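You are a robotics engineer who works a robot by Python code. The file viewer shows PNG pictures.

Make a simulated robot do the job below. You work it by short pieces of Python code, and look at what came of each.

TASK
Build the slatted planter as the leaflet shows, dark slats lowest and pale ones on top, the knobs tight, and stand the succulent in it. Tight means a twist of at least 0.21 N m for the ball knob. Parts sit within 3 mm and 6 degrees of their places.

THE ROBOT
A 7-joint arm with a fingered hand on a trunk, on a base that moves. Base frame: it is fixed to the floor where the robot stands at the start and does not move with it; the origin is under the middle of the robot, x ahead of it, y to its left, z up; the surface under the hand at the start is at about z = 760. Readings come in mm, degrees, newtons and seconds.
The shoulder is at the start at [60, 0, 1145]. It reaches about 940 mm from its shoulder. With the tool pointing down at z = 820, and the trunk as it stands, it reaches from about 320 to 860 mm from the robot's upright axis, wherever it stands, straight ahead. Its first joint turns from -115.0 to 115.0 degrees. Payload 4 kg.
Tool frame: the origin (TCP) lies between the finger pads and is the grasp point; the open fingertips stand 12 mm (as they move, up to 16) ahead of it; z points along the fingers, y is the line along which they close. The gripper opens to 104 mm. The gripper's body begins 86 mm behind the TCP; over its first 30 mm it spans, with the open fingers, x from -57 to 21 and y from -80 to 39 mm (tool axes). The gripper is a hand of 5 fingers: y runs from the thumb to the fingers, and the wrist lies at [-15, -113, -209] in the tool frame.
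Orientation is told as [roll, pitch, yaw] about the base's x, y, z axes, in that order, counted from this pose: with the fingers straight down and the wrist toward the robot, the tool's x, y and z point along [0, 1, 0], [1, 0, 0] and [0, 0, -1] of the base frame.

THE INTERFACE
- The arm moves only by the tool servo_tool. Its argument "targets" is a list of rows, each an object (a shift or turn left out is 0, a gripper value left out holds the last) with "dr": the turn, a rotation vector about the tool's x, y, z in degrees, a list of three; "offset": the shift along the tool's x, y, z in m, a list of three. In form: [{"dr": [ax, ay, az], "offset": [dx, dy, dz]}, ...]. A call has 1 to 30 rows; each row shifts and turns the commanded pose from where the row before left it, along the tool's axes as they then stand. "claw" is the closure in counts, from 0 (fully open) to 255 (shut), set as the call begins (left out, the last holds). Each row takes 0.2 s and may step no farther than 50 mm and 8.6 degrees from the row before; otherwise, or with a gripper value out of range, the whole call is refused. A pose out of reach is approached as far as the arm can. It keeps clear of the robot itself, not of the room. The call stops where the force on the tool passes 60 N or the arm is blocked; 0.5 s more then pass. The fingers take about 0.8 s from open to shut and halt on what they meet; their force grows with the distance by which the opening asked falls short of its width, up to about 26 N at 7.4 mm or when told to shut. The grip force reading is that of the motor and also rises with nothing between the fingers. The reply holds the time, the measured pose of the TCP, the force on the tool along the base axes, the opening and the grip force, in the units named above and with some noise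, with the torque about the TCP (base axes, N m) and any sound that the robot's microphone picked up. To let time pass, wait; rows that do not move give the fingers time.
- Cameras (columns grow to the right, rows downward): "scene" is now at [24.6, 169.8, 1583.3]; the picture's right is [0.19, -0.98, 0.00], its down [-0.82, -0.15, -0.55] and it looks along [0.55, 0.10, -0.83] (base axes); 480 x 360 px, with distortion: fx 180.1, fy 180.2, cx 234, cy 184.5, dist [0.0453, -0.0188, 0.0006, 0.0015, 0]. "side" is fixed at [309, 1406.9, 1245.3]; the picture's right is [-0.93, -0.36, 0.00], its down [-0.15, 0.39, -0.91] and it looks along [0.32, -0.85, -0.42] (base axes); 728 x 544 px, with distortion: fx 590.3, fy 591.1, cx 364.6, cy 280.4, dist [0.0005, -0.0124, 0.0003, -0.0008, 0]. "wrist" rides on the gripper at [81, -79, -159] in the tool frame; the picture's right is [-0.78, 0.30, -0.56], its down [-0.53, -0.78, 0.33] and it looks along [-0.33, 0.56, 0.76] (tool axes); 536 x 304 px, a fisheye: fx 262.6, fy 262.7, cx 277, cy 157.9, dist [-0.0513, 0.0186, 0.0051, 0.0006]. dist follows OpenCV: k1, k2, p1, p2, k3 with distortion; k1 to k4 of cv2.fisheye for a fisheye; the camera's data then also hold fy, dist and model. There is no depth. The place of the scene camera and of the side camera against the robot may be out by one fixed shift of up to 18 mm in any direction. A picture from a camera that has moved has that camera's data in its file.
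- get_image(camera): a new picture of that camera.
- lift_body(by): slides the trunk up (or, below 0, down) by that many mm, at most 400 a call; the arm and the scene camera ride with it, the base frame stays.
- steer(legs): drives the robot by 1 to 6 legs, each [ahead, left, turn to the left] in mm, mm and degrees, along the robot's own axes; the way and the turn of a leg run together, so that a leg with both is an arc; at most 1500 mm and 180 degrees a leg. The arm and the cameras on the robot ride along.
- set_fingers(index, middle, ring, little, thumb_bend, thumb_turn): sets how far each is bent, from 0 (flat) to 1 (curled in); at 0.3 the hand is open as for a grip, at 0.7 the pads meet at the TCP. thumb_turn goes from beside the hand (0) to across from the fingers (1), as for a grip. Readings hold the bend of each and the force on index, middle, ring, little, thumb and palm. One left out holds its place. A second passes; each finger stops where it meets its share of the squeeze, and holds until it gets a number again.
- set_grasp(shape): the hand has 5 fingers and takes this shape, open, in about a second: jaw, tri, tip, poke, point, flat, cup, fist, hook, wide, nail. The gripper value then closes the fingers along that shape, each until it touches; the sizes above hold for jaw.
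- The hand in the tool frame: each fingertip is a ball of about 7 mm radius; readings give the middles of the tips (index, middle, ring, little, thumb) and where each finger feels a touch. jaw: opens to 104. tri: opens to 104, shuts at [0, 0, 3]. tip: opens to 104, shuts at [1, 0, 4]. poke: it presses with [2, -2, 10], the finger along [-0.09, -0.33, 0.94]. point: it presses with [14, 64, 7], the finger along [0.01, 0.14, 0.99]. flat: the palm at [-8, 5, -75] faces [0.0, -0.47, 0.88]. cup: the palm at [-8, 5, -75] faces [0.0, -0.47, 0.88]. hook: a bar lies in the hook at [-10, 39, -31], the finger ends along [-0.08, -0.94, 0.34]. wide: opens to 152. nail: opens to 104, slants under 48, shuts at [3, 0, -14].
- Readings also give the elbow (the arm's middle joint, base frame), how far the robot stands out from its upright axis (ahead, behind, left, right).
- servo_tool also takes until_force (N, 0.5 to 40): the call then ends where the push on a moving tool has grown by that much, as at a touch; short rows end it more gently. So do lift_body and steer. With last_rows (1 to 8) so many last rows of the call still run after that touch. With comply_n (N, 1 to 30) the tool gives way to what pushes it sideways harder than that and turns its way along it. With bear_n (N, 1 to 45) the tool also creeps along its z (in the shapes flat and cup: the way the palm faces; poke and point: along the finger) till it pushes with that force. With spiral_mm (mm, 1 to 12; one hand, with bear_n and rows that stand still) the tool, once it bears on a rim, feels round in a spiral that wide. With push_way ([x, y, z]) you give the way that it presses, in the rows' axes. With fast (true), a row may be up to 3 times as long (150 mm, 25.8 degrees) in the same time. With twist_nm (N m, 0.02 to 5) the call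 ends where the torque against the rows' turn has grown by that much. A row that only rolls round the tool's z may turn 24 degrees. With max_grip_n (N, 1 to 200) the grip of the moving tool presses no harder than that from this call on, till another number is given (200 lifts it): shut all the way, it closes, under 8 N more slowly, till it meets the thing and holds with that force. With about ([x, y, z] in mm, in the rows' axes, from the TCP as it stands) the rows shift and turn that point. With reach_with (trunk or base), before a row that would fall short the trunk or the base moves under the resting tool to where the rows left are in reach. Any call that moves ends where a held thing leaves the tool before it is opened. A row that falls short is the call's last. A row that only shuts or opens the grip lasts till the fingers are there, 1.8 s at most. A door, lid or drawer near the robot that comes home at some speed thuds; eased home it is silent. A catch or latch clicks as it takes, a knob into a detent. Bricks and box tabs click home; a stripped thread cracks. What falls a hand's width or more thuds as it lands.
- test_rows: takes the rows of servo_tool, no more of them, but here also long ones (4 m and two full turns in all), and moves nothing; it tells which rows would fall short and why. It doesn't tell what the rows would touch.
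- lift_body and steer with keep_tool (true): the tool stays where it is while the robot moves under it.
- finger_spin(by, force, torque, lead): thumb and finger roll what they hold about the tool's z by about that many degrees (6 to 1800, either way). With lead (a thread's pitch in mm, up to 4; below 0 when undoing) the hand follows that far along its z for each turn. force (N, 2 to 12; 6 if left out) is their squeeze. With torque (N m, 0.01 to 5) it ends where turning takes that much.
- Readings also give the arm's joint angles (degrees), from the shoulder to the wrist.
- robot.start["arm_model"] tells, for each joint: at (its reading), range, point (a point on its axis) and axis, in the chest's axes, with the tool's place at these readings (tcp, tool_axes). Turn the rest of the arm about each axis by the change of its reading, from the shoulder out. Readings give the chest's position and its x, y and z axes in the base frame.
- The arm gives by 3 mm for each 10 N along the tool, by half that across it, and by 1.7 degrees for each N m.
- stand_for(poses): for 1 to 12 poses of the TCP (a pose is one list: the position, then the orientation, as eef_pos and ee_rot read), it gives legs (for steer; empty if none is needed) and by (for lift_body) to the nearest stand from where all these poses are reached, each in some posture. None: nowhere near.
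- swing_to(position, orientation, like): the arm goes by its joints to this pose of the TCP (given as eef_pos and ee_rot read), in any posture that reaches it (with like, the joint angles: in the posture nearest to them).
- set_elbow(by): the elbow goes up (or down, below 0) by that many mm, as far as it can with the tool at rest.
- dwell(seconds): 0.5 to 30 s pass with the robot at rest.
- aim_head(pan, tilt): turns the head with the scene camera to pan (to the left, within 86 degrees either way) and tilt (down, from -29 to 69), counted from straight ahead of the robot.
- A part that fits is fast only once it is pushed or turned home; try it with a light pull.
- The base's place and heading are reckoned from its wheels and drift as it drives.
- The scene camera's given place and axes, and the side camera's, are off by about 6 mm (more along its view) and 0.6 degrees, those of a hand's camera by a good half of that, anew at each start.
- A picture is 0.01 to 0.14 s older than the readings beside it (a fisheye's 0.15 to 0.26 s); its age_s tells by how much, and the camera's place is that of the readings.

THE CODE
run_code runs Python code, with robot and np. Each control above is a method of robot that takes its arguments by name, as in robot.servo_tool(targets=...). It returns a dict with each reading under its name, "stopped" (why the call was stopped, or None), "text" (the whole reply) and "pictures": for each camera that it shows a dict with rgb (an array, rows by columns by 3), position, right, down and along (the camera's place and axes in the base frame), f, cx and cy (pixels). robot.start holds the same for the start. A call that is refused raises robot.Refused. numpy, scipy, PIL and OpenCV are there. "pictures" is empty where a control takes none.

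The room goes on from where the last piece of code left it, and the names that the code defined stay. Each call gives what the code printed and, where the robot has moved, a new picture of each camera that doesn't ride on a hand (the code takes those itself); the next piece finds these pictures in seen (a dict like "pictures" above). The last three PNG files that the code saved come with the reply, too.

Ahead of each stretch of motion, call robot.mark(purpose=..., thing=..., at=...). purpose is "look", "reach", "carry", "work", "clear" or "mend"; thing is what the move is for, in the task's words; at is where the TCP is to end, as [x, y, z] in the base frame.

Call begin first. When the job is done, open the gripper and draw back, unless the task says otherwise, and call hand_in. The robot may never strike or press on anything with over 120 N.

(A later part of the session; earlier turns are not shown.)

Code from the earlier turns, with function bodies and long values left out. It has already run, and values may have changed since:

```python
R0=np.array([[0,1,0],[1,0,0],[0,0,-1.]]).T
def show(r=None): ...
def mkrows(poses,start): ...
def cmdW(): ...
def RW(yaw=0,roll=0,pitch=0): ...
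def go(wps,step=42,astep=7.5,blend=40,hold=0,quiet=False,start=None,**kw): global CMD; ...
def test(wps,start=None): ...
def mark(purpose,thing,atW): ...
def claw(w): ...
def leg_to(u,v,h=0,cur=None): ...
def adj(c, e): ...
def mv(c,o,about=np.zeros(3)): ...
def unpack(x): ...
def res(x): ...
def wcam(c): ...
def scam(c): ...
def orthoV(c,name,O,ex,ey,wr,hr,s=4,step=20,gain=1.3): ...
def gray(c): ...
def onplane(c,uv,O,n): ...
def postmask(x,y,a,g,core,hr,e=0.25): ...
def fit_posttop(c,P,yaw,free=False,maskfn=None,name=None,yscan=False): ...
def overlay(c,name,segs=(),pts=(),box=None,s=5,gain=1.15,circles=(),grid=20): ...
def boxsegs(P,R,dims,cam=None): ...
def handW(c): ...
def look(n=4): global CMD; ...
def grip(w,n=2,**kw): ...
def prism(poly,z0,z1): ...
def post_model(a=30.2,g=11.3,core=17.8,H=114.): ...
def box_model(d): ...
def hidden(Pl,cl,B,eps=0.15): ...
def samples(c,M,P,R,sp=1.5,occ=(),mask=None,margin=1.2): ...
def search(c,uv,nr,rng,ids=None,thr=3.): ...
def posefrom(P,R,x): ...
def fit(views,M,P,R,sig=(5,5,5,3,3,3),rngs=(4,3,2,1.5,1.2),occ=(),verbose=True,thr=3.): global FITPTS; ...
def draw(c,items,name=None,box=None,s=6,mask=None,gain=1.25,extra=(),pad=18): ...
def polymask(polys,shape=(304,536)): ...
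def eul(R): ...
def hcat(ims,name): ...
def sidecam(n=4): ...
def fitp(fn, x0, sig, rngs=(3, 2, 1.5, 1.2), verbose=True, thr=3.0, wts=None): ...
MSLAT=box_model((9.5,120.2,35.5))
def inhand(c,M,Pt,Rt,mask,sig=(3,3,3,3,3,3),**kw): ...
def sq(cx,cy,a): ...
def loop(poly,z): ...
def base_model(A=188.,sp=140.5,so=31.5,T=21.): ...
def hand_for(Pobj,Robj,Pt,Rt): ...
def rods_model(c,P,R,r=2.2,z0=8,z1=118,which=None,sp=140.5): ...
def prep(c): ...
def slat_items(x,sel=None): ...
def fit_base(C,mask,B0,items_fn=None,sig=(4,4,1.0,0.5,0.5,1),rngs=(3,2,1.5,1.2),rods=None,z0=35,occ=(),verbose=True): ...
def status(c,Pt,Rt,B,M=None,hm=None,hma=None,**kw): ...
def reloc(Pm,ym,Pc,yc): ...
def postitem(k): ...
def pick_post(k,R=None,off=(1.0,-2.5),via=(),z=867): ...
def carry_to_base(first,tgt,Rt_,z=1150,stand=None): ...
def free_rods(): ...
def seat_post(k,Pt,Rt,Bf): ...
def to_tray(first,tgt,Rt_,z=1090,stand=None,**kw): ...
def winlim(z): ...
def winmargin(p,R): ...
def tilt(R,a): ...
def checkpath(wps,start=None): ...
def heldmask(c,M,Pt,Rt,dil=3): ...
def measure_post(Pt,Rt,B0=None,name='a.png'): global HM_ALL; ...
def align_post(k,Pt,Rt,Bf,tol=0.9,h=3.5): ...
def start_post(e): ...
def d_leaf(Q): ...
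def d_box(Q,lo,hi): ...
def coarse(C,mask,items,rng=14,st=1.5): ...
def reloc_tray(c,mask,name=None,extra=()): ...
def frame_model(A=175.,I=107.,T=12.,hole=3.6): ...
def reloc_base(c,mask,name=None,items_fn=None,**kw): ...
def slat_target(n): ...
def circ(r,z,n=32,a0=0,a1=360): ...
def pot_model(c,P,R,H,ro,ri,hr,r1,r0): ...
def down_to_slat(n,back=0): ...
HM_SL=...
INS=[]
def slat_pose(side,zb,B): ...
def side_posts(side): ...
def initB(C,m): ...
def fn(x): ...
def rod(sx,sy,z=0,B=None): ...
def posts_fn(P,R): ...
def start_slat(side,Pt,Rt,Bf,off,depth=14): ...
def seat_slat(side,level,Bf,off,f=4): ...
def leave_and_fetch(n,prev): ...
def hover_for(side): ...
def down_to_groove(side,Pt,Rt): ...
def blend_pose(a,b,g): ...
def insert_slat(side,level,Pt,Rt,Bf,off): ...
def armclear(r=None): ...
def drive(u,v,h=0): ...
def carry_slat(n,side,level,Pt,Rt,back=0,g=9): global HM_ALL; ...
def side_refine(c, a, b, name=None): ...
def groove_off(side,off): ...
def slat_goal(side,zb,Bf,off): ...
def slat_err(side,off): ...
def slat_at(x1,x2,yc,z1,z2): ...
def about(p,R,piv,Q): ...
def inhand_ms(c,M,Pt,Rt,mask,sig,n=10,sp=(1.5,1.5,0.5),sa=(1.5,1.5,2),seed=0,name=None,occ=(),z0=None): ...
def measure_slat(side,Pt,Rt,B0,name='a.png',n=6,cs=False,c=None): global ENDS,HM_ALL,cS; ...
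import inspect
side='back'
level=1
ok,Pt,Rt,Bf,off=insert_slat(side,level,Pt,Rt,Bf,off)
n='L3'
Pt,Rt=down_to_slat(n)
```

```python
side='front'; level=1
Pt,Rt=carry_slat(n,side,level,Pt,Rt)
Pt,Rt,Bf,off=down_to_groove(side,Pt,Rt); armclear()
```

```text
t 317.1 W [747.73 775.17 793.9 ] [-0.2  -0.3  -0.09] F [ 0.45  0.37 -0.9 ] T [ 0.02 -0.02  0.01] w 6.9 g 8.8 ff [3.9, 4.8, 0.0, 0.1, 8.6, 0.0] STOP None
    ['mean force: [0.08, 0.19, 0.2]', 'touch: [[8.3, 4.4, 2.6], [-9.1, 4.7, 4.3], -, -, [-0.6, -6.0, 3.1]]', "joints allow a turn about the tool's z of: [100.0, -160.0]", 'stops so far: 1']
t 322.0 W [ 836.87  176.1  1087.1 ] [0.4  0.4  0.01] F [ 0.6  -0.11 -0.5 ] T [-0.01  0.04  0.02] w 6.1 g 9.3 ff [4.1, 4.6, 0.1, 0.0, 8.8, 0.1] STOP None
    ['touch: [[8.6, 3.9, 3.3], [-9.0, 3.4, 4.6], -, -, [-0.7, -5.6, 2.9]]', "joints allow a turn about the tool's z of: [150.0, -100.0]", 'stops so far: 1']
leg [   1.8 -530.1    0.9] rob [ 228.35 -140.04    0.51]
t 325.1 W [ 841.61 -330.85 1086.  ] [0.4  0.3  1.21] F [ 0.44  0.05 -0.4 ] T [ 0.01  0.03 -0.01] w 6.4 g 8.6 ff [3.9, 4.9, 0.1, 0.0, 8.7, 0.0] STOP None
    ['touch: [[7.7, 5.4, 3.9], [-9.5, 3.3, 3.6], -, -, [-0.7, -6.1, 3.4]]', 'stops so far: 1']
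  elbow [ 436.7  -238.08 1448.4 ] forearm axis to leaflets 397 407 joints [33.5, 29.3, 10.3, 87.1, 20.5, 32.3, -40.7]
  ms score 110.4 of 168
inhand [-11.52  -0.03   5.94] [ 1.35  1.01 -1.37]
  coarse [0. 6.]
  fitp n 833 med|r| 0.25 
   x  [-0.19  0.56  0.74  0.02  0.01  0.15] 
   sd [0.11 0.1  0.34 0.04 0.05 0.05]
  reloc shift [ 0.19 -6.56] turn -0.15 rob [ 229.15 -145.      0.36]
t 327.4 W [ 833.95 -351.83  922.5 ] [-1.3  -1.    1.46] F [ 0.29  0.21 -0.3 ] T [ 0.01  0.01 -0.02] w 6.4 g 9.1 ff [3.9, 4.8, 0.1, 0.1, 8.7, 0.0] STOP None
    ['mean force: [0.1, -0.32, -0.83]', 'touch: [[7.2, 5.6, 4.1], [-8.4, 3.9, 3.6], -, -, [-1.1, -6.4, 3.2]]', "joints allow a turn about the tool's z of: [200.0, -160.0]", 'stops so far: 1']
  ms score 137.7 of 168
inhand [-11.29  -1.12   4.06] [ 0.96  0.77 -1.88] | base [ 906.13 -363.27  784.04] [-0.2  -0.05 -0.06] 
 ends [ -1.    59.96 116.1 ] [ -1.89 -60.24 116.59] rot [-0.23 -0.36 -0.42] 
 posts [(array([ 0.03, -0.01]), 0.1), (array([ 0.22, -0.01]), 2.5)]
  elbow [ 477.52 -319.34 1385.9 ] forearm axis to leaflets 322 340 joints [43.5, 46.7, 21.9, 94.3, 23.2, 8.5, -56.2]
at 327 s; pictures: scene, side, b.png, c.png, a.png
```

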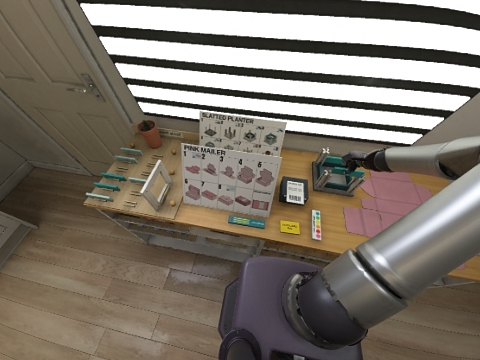

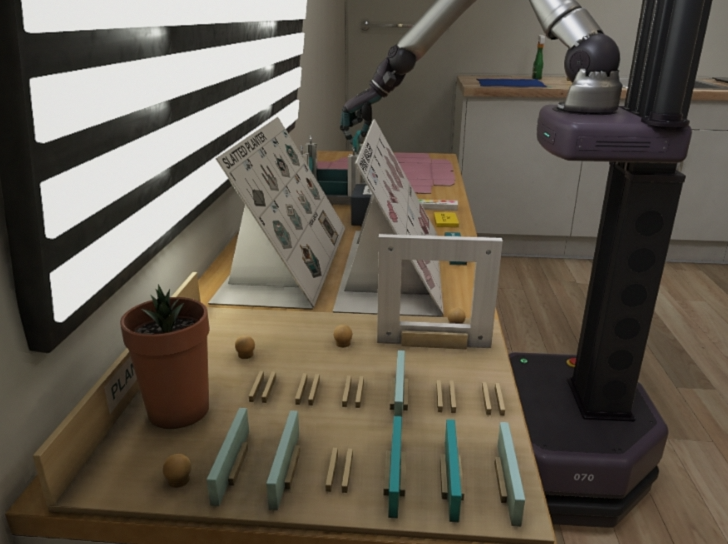

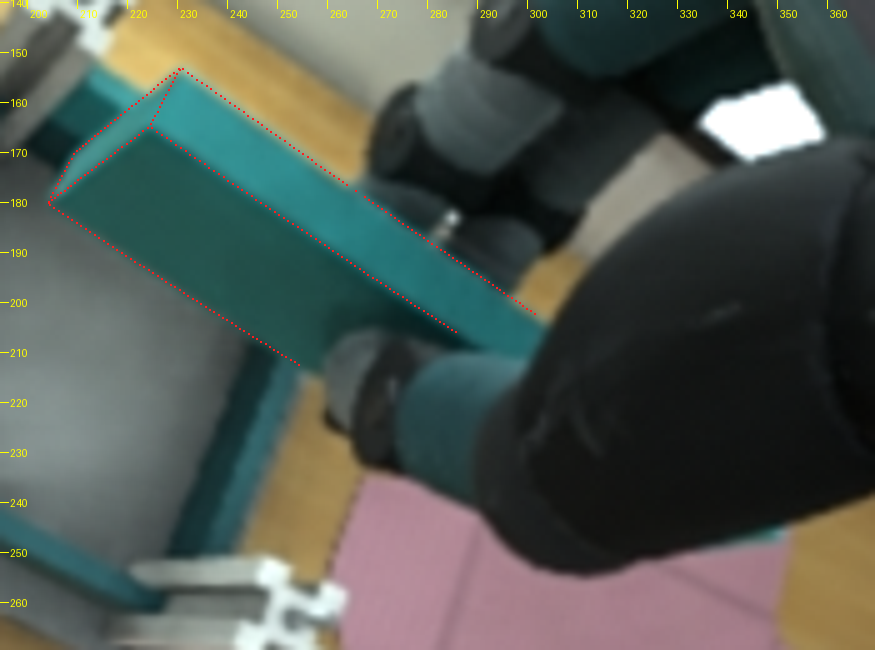

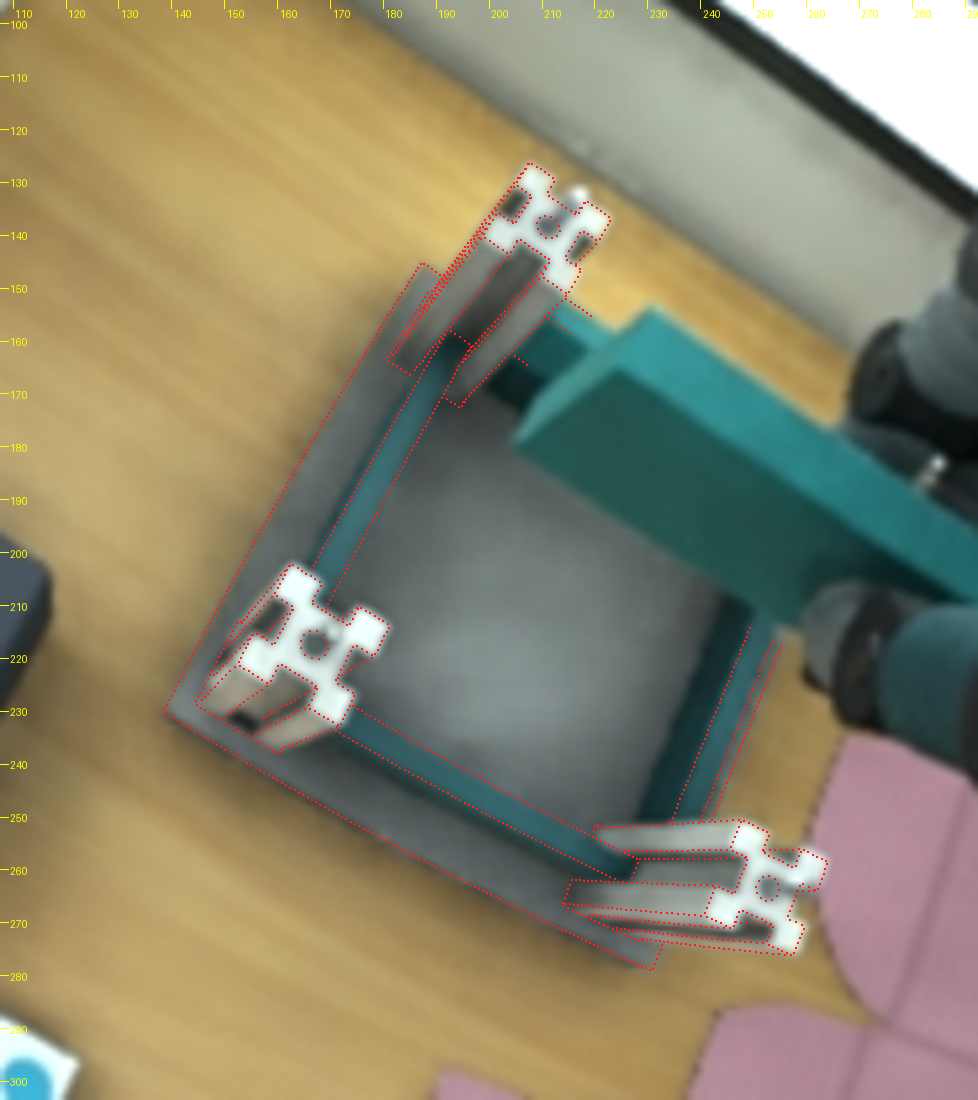

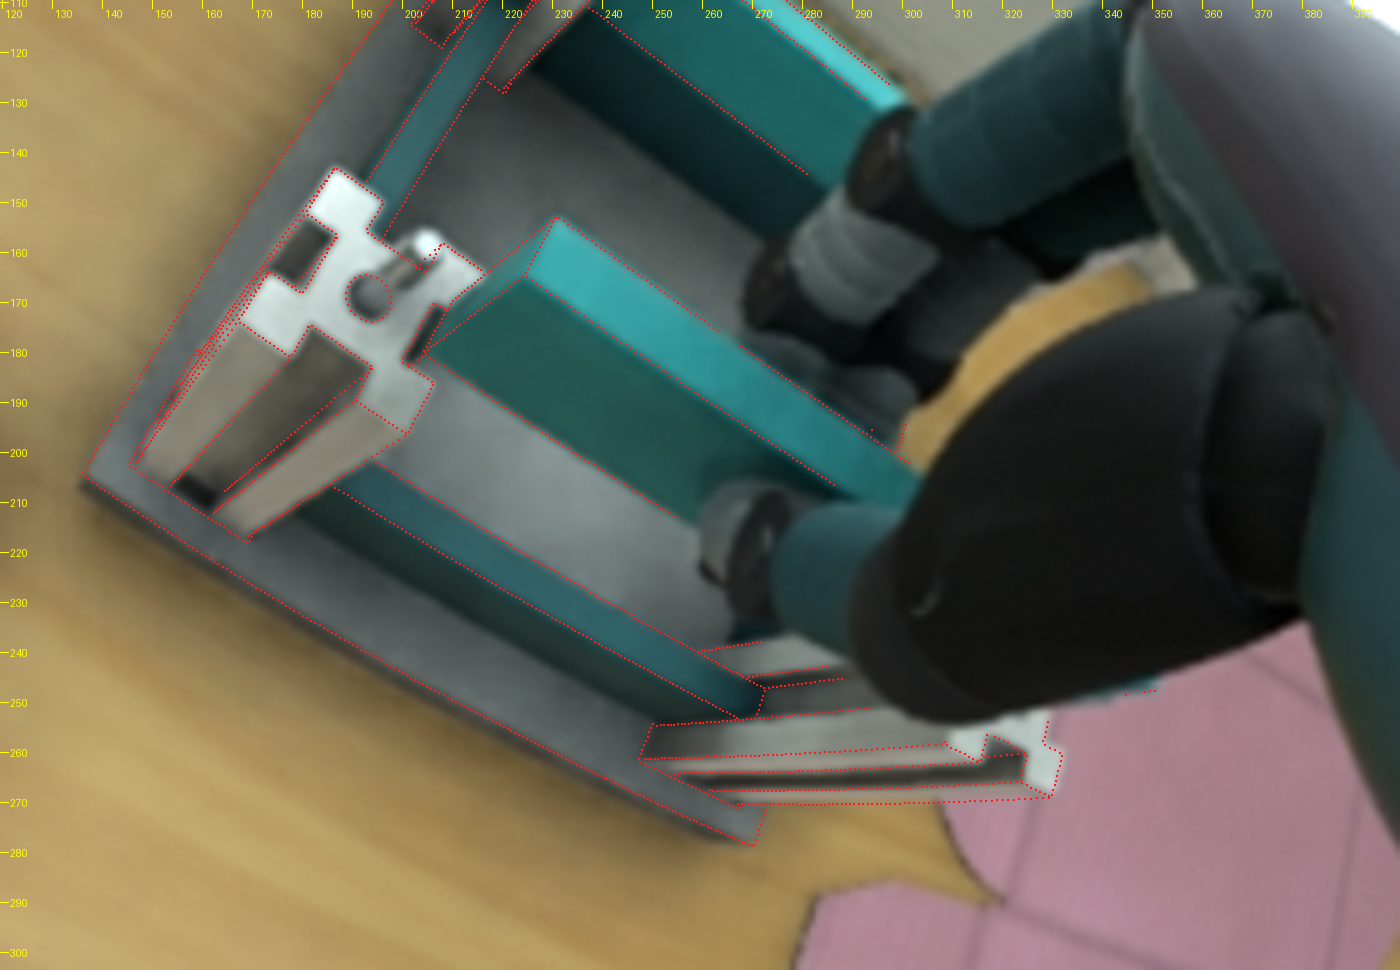

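```python
ok,Pt,Rt,Bf,off=insert_slat(side,level,Pt,Rt,Bf,off); print(ok); armclear()
```

```text
err 1.69 0.13
t 328.6 W [ 836.41 -352.08  918.4 ] [-1.4  -1.1   1.46] F [ 1.11  0.13 -0.3 ] T [ 0.02 -0.02  0.01] w 5.9 g 9.5 ff [3.7, 5.4, 0.1, 0.0, 9.2, 0.0] STOP None
    ['mean force: [0.47, 0.16, -0.04]', 'touch: [[8.2, 4.1, 3.9], [-8.3, 4.9, 4.1], -, -, [-1.6, -6.1, 3.4]]', "joints allow a turn about the tool's z of: [190.0, -150.0]", 'stops so far: 1']
  ms score 133.5 of 165
inhand [-11.7   -0.89   4.12] [ 1.02  0.94 -0.62] | base [ 904.71 -362.31  783.94] [-0.16  0.02  0.04] 
 ends [ -0.46  59.13 111.85] [  1.34 -61.06 112.24] rot [-0.18 -0.18  0.86] 
 posts [(array([ 0.04, -0.02]), 0.3), (array([ 0.28, -0.01]), 2.6)]
err 1.49 0.95
t 329.2 W [ 833.94 -350.66  918.1 ] [-1.   -0.3   0.96] F [ 0.36  0.4  -0.4 ] T [0.02 0.02 0.02] w 5.9 g 8.4 ff [3.7, 5.4, 0.0, 0.0, 9.1, 0.0] STOP None
    ['mean force: [0.0, -0.22, -0.01]', 'touch: [[8.6, 4.2, 4.0], [-8.9, 4.4, 3.6], -, -, [-0.9, -5.7, 3.4]]', "joints allow a turn about the tool's z of: [180.0, -150.0]", 'stops so far: 1']
  ms score 129.0 of 165
inhand [-11.74  -0.89   4.17] [ 1.04  0.94 -0.61] | base [ 904.63 -363.48  784.6 ] [-0.06  0.07 -0.12] 
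 ends [ -0.79  60.72 111.47] [  0.17 -59.47 110.96] rot [0.24 0.42 0.46] 
 posts [(array([ 0.04, -0.03]), -0.0), (array([0.32, 0.05]), 2.6)]
t 331.2 W [ 835.34 -352.97  903.  ] [-1.4  -0.9   0.46] F [-0.21  0.61 -0.4 ] T [ 0.02 -0.01  0.02] w 5.9 g 9.1 ff [3.8, 5.1, 0.0, 0.0, 8.9, 0.0] STOP None
    ['touch: [[8.7, 3.6, 4.3], [-9.3, 3.6, 4.1], -, -, [-0.4, -5.9, 3.0]]', "joints allow a turn about the tool's z of: [200.0, -160.0]", 'stops so far: 1']
  ms score 123.2 of 150
inhand [-11.92  -0.9    4.15] [ 0.68  0.88 -0.8 ] | base [ 905.97 -363.39  784.2 ] [-0.15 -0.02 -0.05] 
 ends [ 0.41 58.91 96.96] [ -0.26 -61.28  97.9 ] rot [-0.45 -0.09 -0.32] 
 posts [(array([ 0.03, -0.03]), 0.3), (array([ 0.29, -0.06]), 2.2)]
t 334.7 W [ 836.11 -351.44  842.9 ] [-1.5  -0.9   0.46] F [ 0.8  -1.03  0.9 ] T [ 0.02 -0.03 -0.02] w 6.4 g 8.8 ff [3.9, 5.2, 0.0, 0.0, 9.1, 0.0] STOP stopped in row 13: the force on the tool changed by as much as was asked; the commanded pose now lies on the row's line, as far along as the tool got
    ['touch: [[8.1, 4.3, 3.5], [-9.4, 4.5, 3.0], -, -, [-0.4, -5.7, 3.5]]', "joints allow a turn about the tool's z of: [40.0, -150.0]", 'stops so far: 1', "stopped in row 13: the force on the tool changed by as much as was asked; the commanded pose now lies on the row's line, as far along as the tool got"]
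slat bottom over plate 37.1 wanted 36.0
True
  elbow [ 503.22 -358.91 1327.4 ] forearm axis to leaflets 303 321 joints [45.4, 58.4, 25.2, 92.1, 20.1, -0.2, -58.3]
at 335 s; pictures: scene, side, a.png
```

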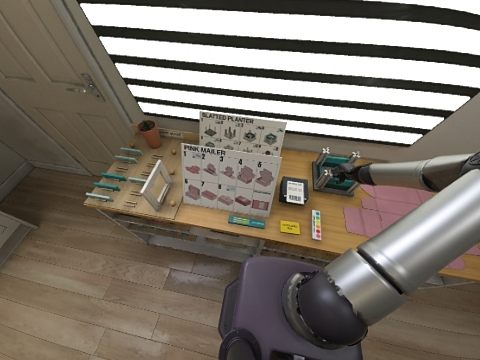

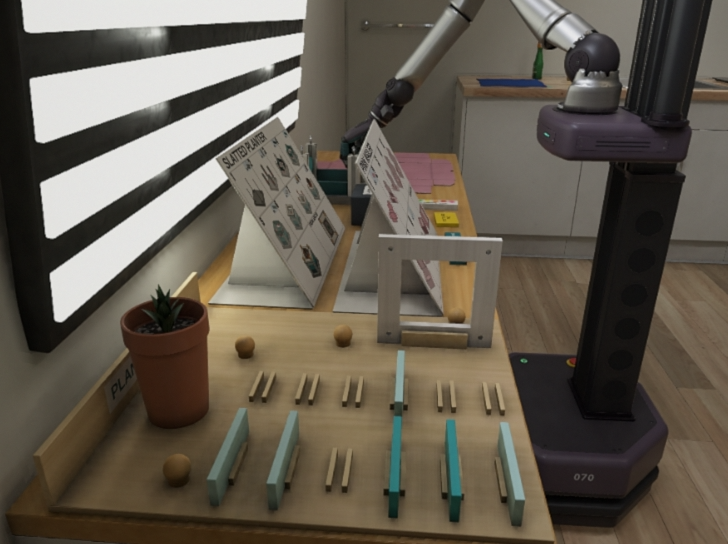

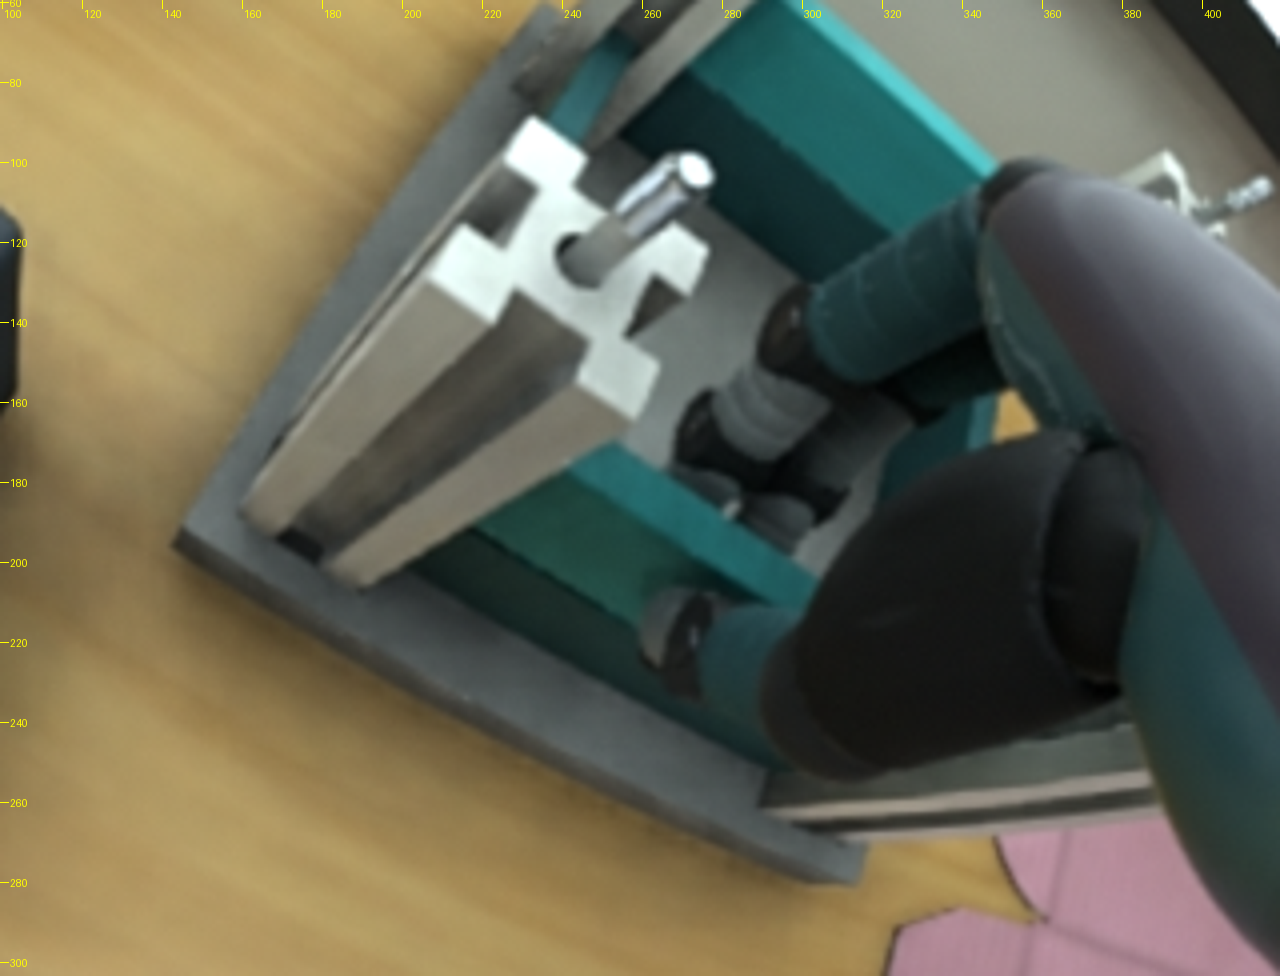

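```python
INS.append((side,level))
STT=(215,420)
n='L2'; leave_and_fetch(n,'mid slat'); Pt,Rt=down_to_slat(n); ZG=Pt[2]; armclear()
```

```text
t 336.6 W [ 835.95 -351.28  842.9 ] [-1.4  -0.9   0.46] F [ 0.66 -0.24  0.  ] T [-0.01 -0.02  0.03] w 27.8 g 0.0 ff [0.0, 0.0, 0.0, 0.1, 0.1, 0.1] STOP None
    ['mean force: [0.17, -0.08, 0.36]', "joints allow a turn about the tool's z of: [40.0, -150.0]", 'stops so far: 1']
t 341.4 W [ 718.61  184.76 1083.9 ] [0.   0.1  0.06] F [ 0.55 -0.84  0.3 ] T [ 0.    0.   -0.02] w 27.8 g 0.2 ff [0.0, 0.0, 0.1, 0.1, 0.0, 0.0] STOP None
    ["joints allow a turn about the tool's z of: [110.0, -180.0]", 'stops so far: 1']
leg [-12.4 565.   -0.4] rob [215.43 414.56   0.66]
t 344.8 W [ 702.46  745.52 1085.8 ] [-0.1  -0.1   0.26] F [0.24 0.66 0.2 ] T [ 0.03 -0.04  0.04] w 27.8 g 0.0 ff [0.1, 0.0, 0.0, 0.0, 0.0, 0.0] STOP None
    ['stops so far: 1']
  coarse [-2.  1.]
  fitp n 704 med|r| 0.15 
   x  [-1.94  0.55  0.36 -0.24] 
   sd [0.08 0.22 0.04 0.25]
  reloc shift [ 1.94 -0.55] turn -0.36 rob [215.65 417.19   0.3 ]
t 347.7 W [685.01 771.29 793.9 ] [-0.1 -0.1 -0.1] F [-0.13  0.8  -0.3 ] T [-0.01 -0.03  0.01] w 27.8 g 0.0 ff [0.0, 0.0, 0.1, 0.1, 0.0, 0.0] STOP None
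    ['mean force: [0.11, 0.39, -0.23]', "joints allow a turn about the tool's z of: [140.0, -360.0]", 'stops so far: 1']
  fit n 136 med|r| 0.12 dx [ 0.16 -0.2   0.01  0.04 -0.52  0.23] sd [0.34 0.15 0.61 0.23 0.22 0.27]
slat [686.96 761.7  788.31] [ 0.04 -0.52  0.23] in tool [-10.75  -0.1    5.81]
  elbow [ 362.63  727.42 1284.4 ] forearm axis to leaflets 412 489 joints [-74.4, 66.5, -34.2, 95.9, -25.7, 4.5, 90.1]
at 348 s; pictures: scene, side, b.png, a.png
```

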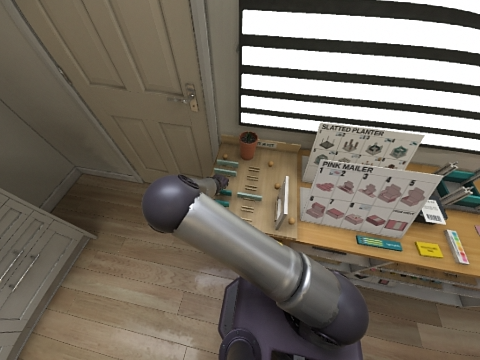

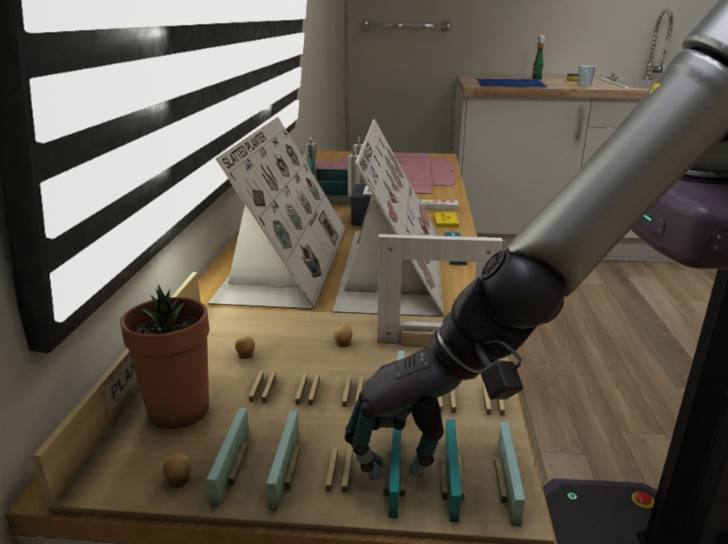

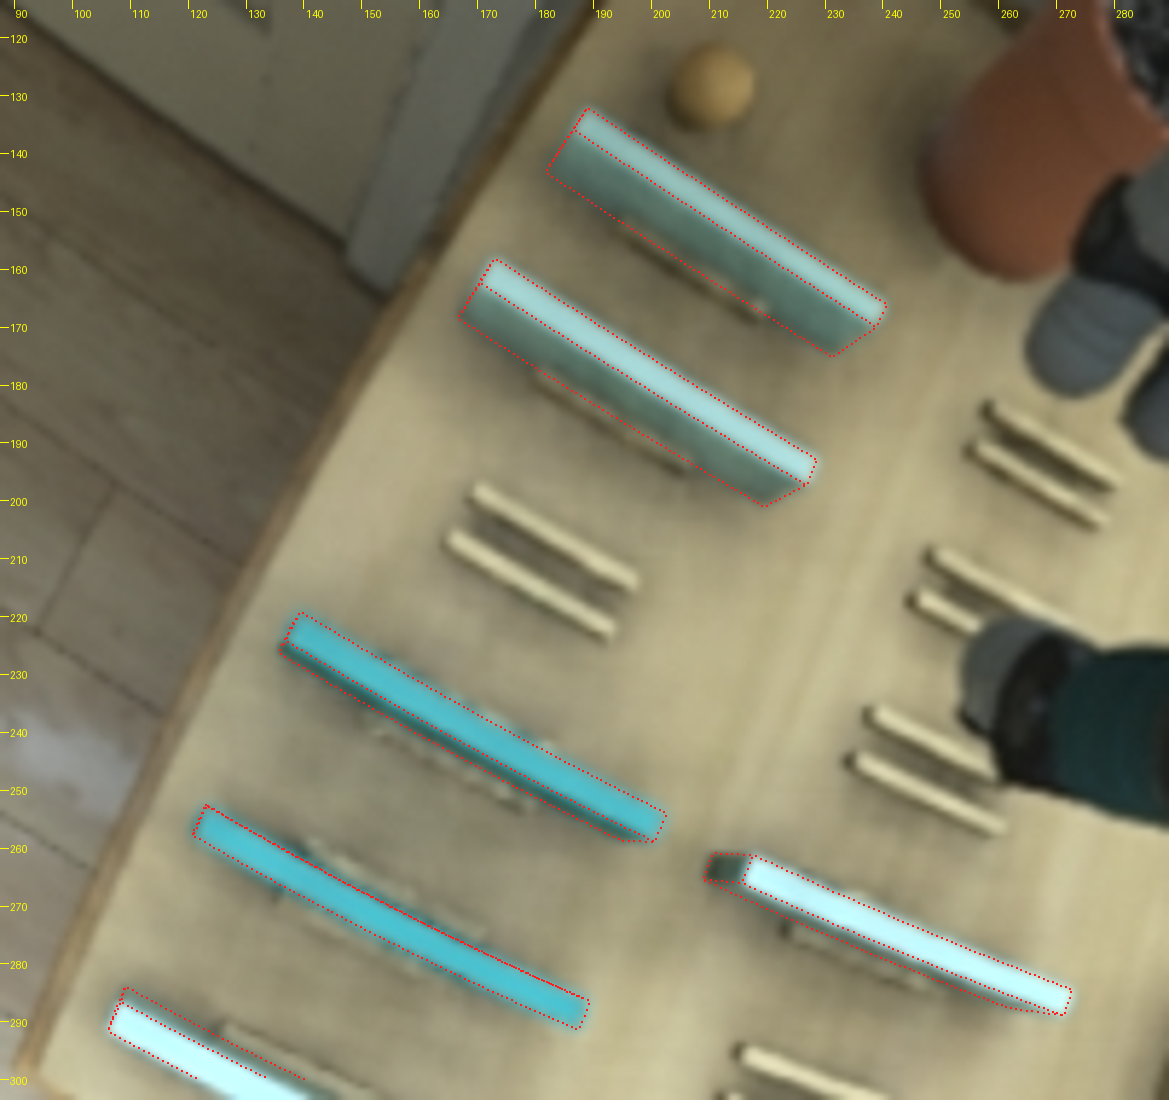

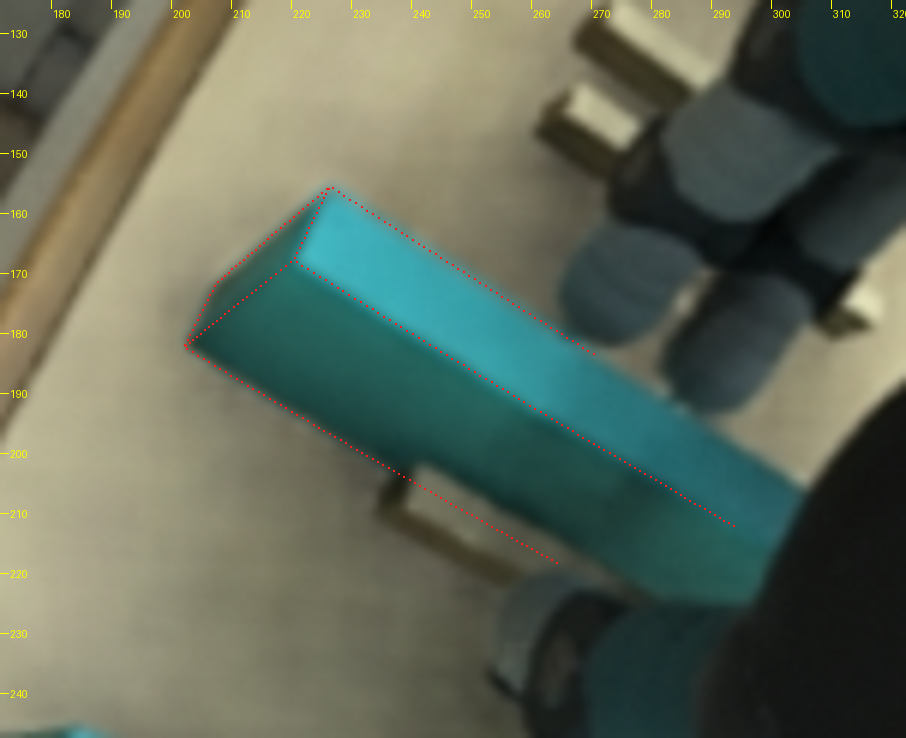

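```python
side='right'; level=1
Pt,Rt=carry_slat(n,side,level,Pt,Rt)
Pt,Rt,Bf,off=down_to_groove(side,Pt,Rt); armclear()
```

```text
t 349.3 W [685.08 771.48 794.1 ] [-0.1 -0.1 -0.1] F [0.7  1.02 0.9 ] T [0.04 0.01 0.01] w 3.0 g 9.0 ff [3.6, 5.6, 0.0, 0.0, 9.2, 0.0] STOP None
    ['mean force: [0.06, 0.0, 0.27]', 'touch: [[7.8, 5.7, 4.0], [-8.8, 5.5, 3.6], -, -, [0.1, -4.5, 3.7]]', "joints allow a turn about the tool's z of: [140.0, -360.0]", 'stops so far: 1']
Traceback (most recent call last):
  File "code95", line 2, in <module>
    Pt,Rt=carry_slat(n,side,level,Pt,Rt)
          ~~~~~~~~~~^^^^^^^^^^^^^^^^^^^^
  File "code74", line 11, in carry_slat
    r=grip(None,2,max_grip_n=g); assert 3<r['width']<10.5
                                        ^^^^^^^^^^^^^^^^^
AssertionError
at 349 s; pictures: scene, side
```

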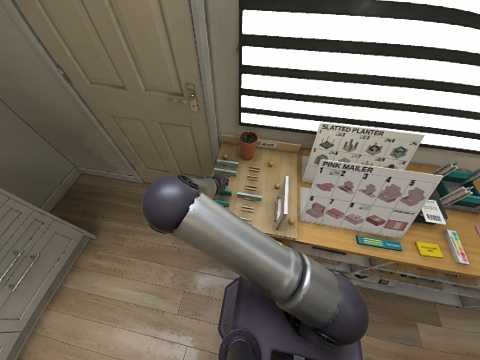

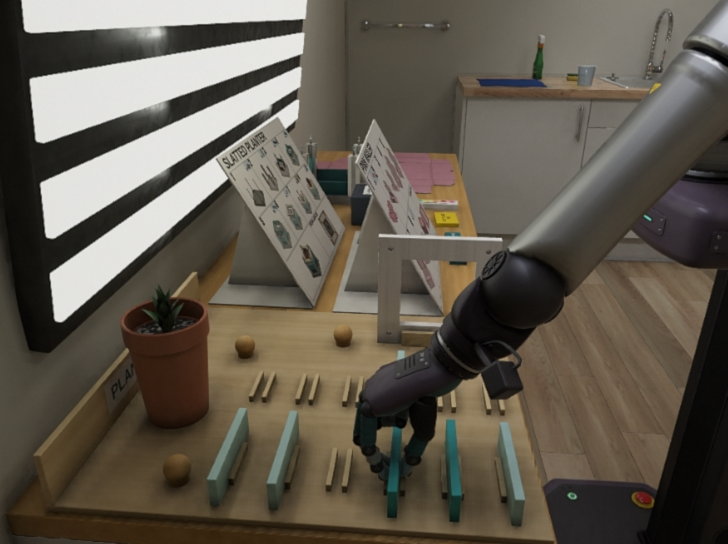

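```python
src=inspect.getsource(carry_slat).replace("r=grip(None,2,max_grip_n=g); assert 3<r['width']<10.5","r=last if gripped else grip(None,2,max_grip_n=g); assert 1.5<r['width']<10.5").replace("back=0,g=9)","back=0,g=9,gripped=False)")
CARRY_SRC=src
exec(src)
Pt,Rt=carry_slat(n,side,level,Pt,Rt,gripped=True)
Pt,Rt,Bf,off=down_to_groove(side,Pt,Rt); armclear()
```

```text
t 353.8 W [ 869.86  217.27 1091.4 ] [ -0.1  -0.2 -89.6] F [-0.2  -0.25 -0.1 ] T [ 0.04 -0.01  0.02] w 3.5 g 8.6 ff [3.8, 6.1, 0.0, 0.0, 10.0, 0.1] STOP None
    ['touch: [[8.3, 6.1, 3.8], [-7.2, 3.7, 4.0], -, -, [-0.1, -4.9, 4.1]]', "joints allow a turn about the tool's z of: [40.0, -180.0]", 'stops so far: 1']
leg [   7.8 -637.3   -0.3] rob [ 225.08 -213.04    0.4 ]
t 357.1 W [ 878.4  -418.28 1091.7 ] [  0.   -0.1 -89.7] F [-0.07 -0.19  0.2 ] T [ 0.02  0.   -0.03] w 4.6 g 9.2 ff [3.4, 5.8, 0.1, 0.0, 9.4, 0.0] STOP None
    ['touch: [[8.4, 4.4, 3.6], [-8.1, 3.9, 2.8], -, -, [-0.1, -5.0, 3.6]]', 'stops so far: 1']
  elbow [ 551.49 -156.8  1368.2 ] forearm axis to leaflets 352 357 joints [-11.6, 50.2, -42.0, 60.9, -5.1, 66.4, 76.4]
  ms score 120.0 of 179
inhand [-10.23  -1.21   4.38] [-1.19 -0.72 -3.49]
  coarse [-1.5 -1.5]
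  fitp n 896 med|r| 0.23 
   x  [-0.42 -0.2   0.52  0.   -0.04  0.3 ] 
   sd [0.08 0.1  0.27 0.05 0.04 0.05]
  reloc shift [1.92 1.7 ] turn -0.3 rob [ 229.49 -210.69   -0.  ]
t 359.6 W [ 916.46 -432.95  922.3 ] [  1.4   0.6 -86.5] F [-0.02 -1.49 -1.7 ] T [-0.02 -0.    0.01] w 4.3 g 9.6 ff [3.7, 5.1, 0.1, 0.1, 8.9, 0.0] STOP None
    ['mean force: [0.44, 0.05, -0.58]', 'touch: [[9.5, 5.4, 4.0], [-8.3, 3.4, 3.2], -, -, [-0.5, -5.5, 3.5]]', "joints allow a turn about the tool's z of: [40.0, -160.0]", 'stops so far: 1']
  ms score 131.8 of 171
inhand [-9.84 -1.31  4.2 ] [-1.56 -1.46 -2.79] | base [ 906.85 -361.51  784.64] [-0.13  0.05  0.05] 
 ends [  0.72  59.47 114.3 ] [  1.92 -60.73 114.71] rot [-0.19 -0.62  0.58] 
 posts [(array([-0.04, -0.02]), -0.5), (array([0., 1.]), 2.5)]
  elbow [ 608.51 -171.54 1278.6 ] forearm axis to leaflets 259 260 joints [-6.8, 67.0, -37.6, 58.8, -1.6, 50.3, 80.8]
at 360 s; pictures: scene, side, b.png, c.png, a.png
```

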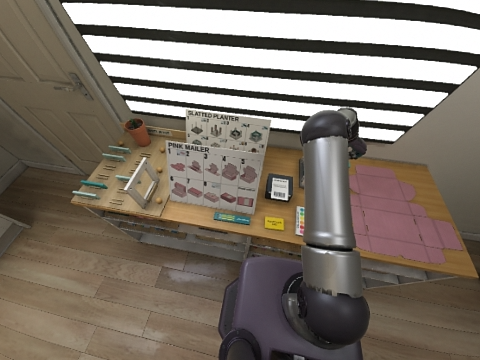

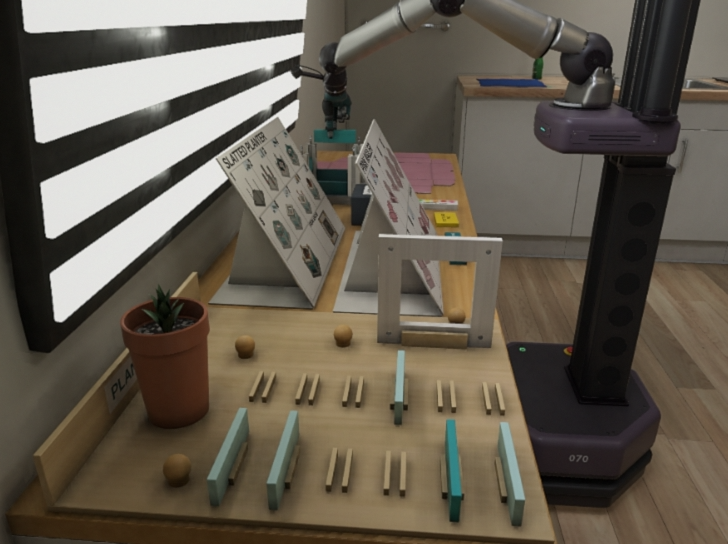

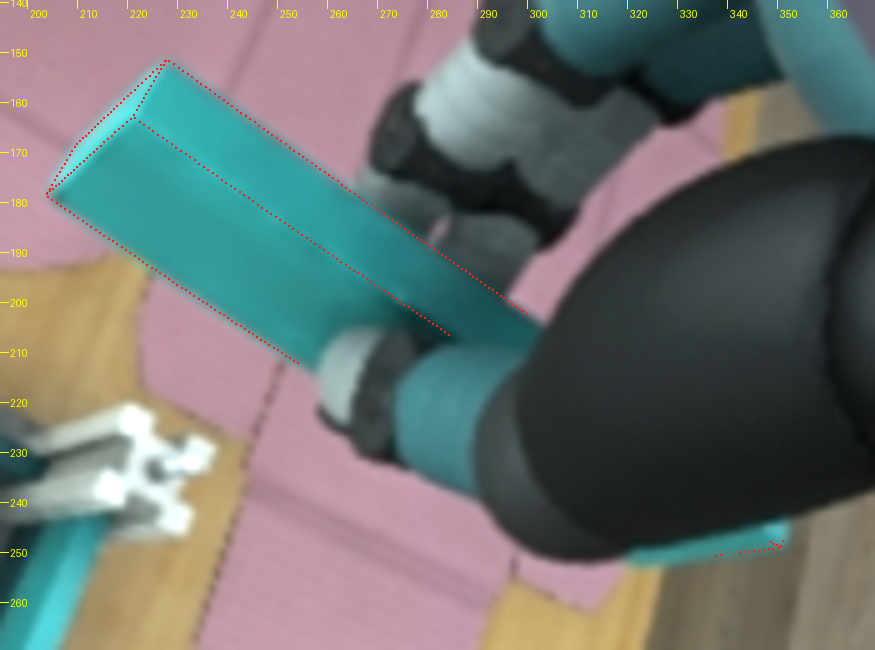

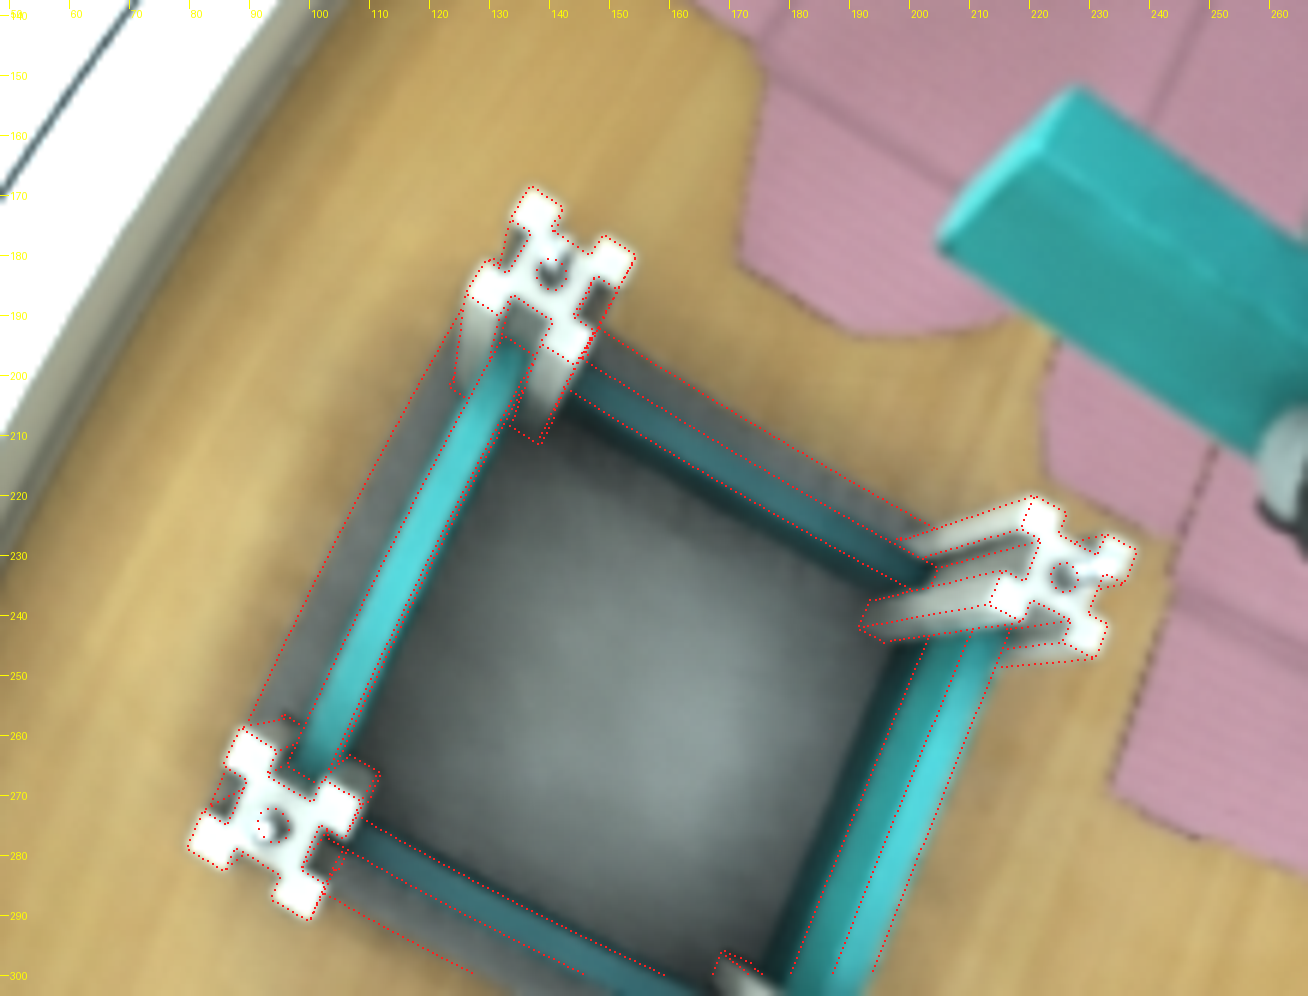

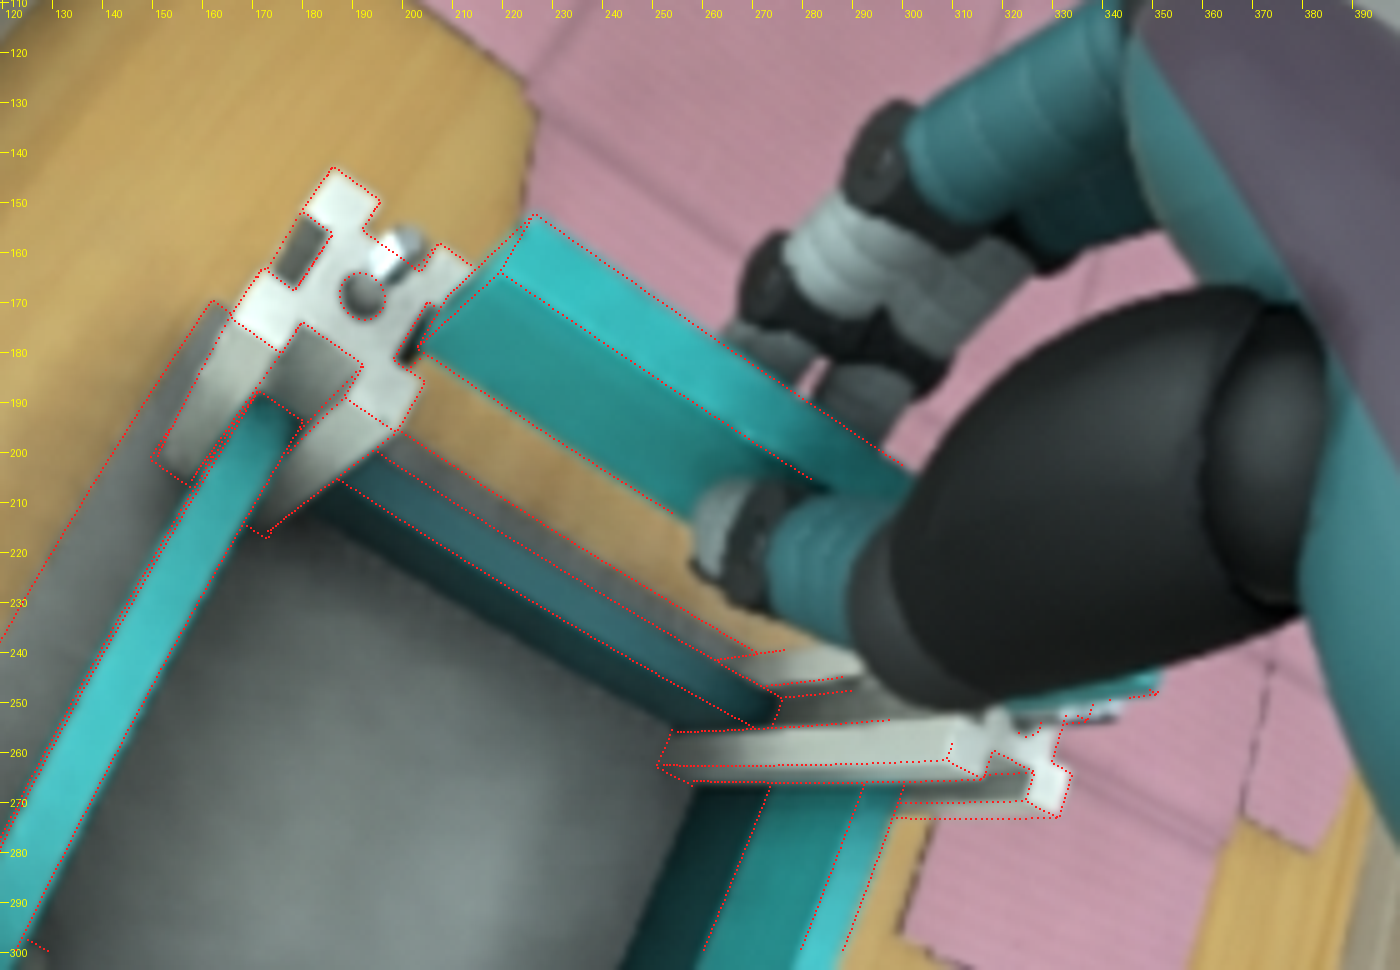

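```python
c=look(8); C=prep(wcam(c)); p,R=handW(c)
draw(C,[(MSLAT,p+R@Pt,R@Rt)]+posts_fn(*Bf),'a.png',mask=HM_SL,box=(290,225,370,285),s=14)
overlay(C,'b.png',box=(290,225,370,285),s=14)
a,b=side_refine(c,Pt,Rt,'c.png'); print(a,eul(R0@b))
Ps,Qs=slat_pose(side,0,Bf); Pm,Qm=p+R@a,R@b
print(Qs.T@(Pm+Qm@[0,60.1,-17.75]-Ps)+[0,0,17.75],Qs.T@(Pm+Qm@[0,-60.1,-17.75]-Ps)+[0,0,17.75])
```

```text
side refine [ 0.02  0.1   0.27 -0.    0.22 -0.05 -0.29 -3.33]
[-9.8  -1.41  3.93] [-1.78 -1.46 -2.83]
[  0.67  59.42 114.34] [  1.77 -60.77 115.21]
at 360 s; pictures: a.png, b.png, c.png
```

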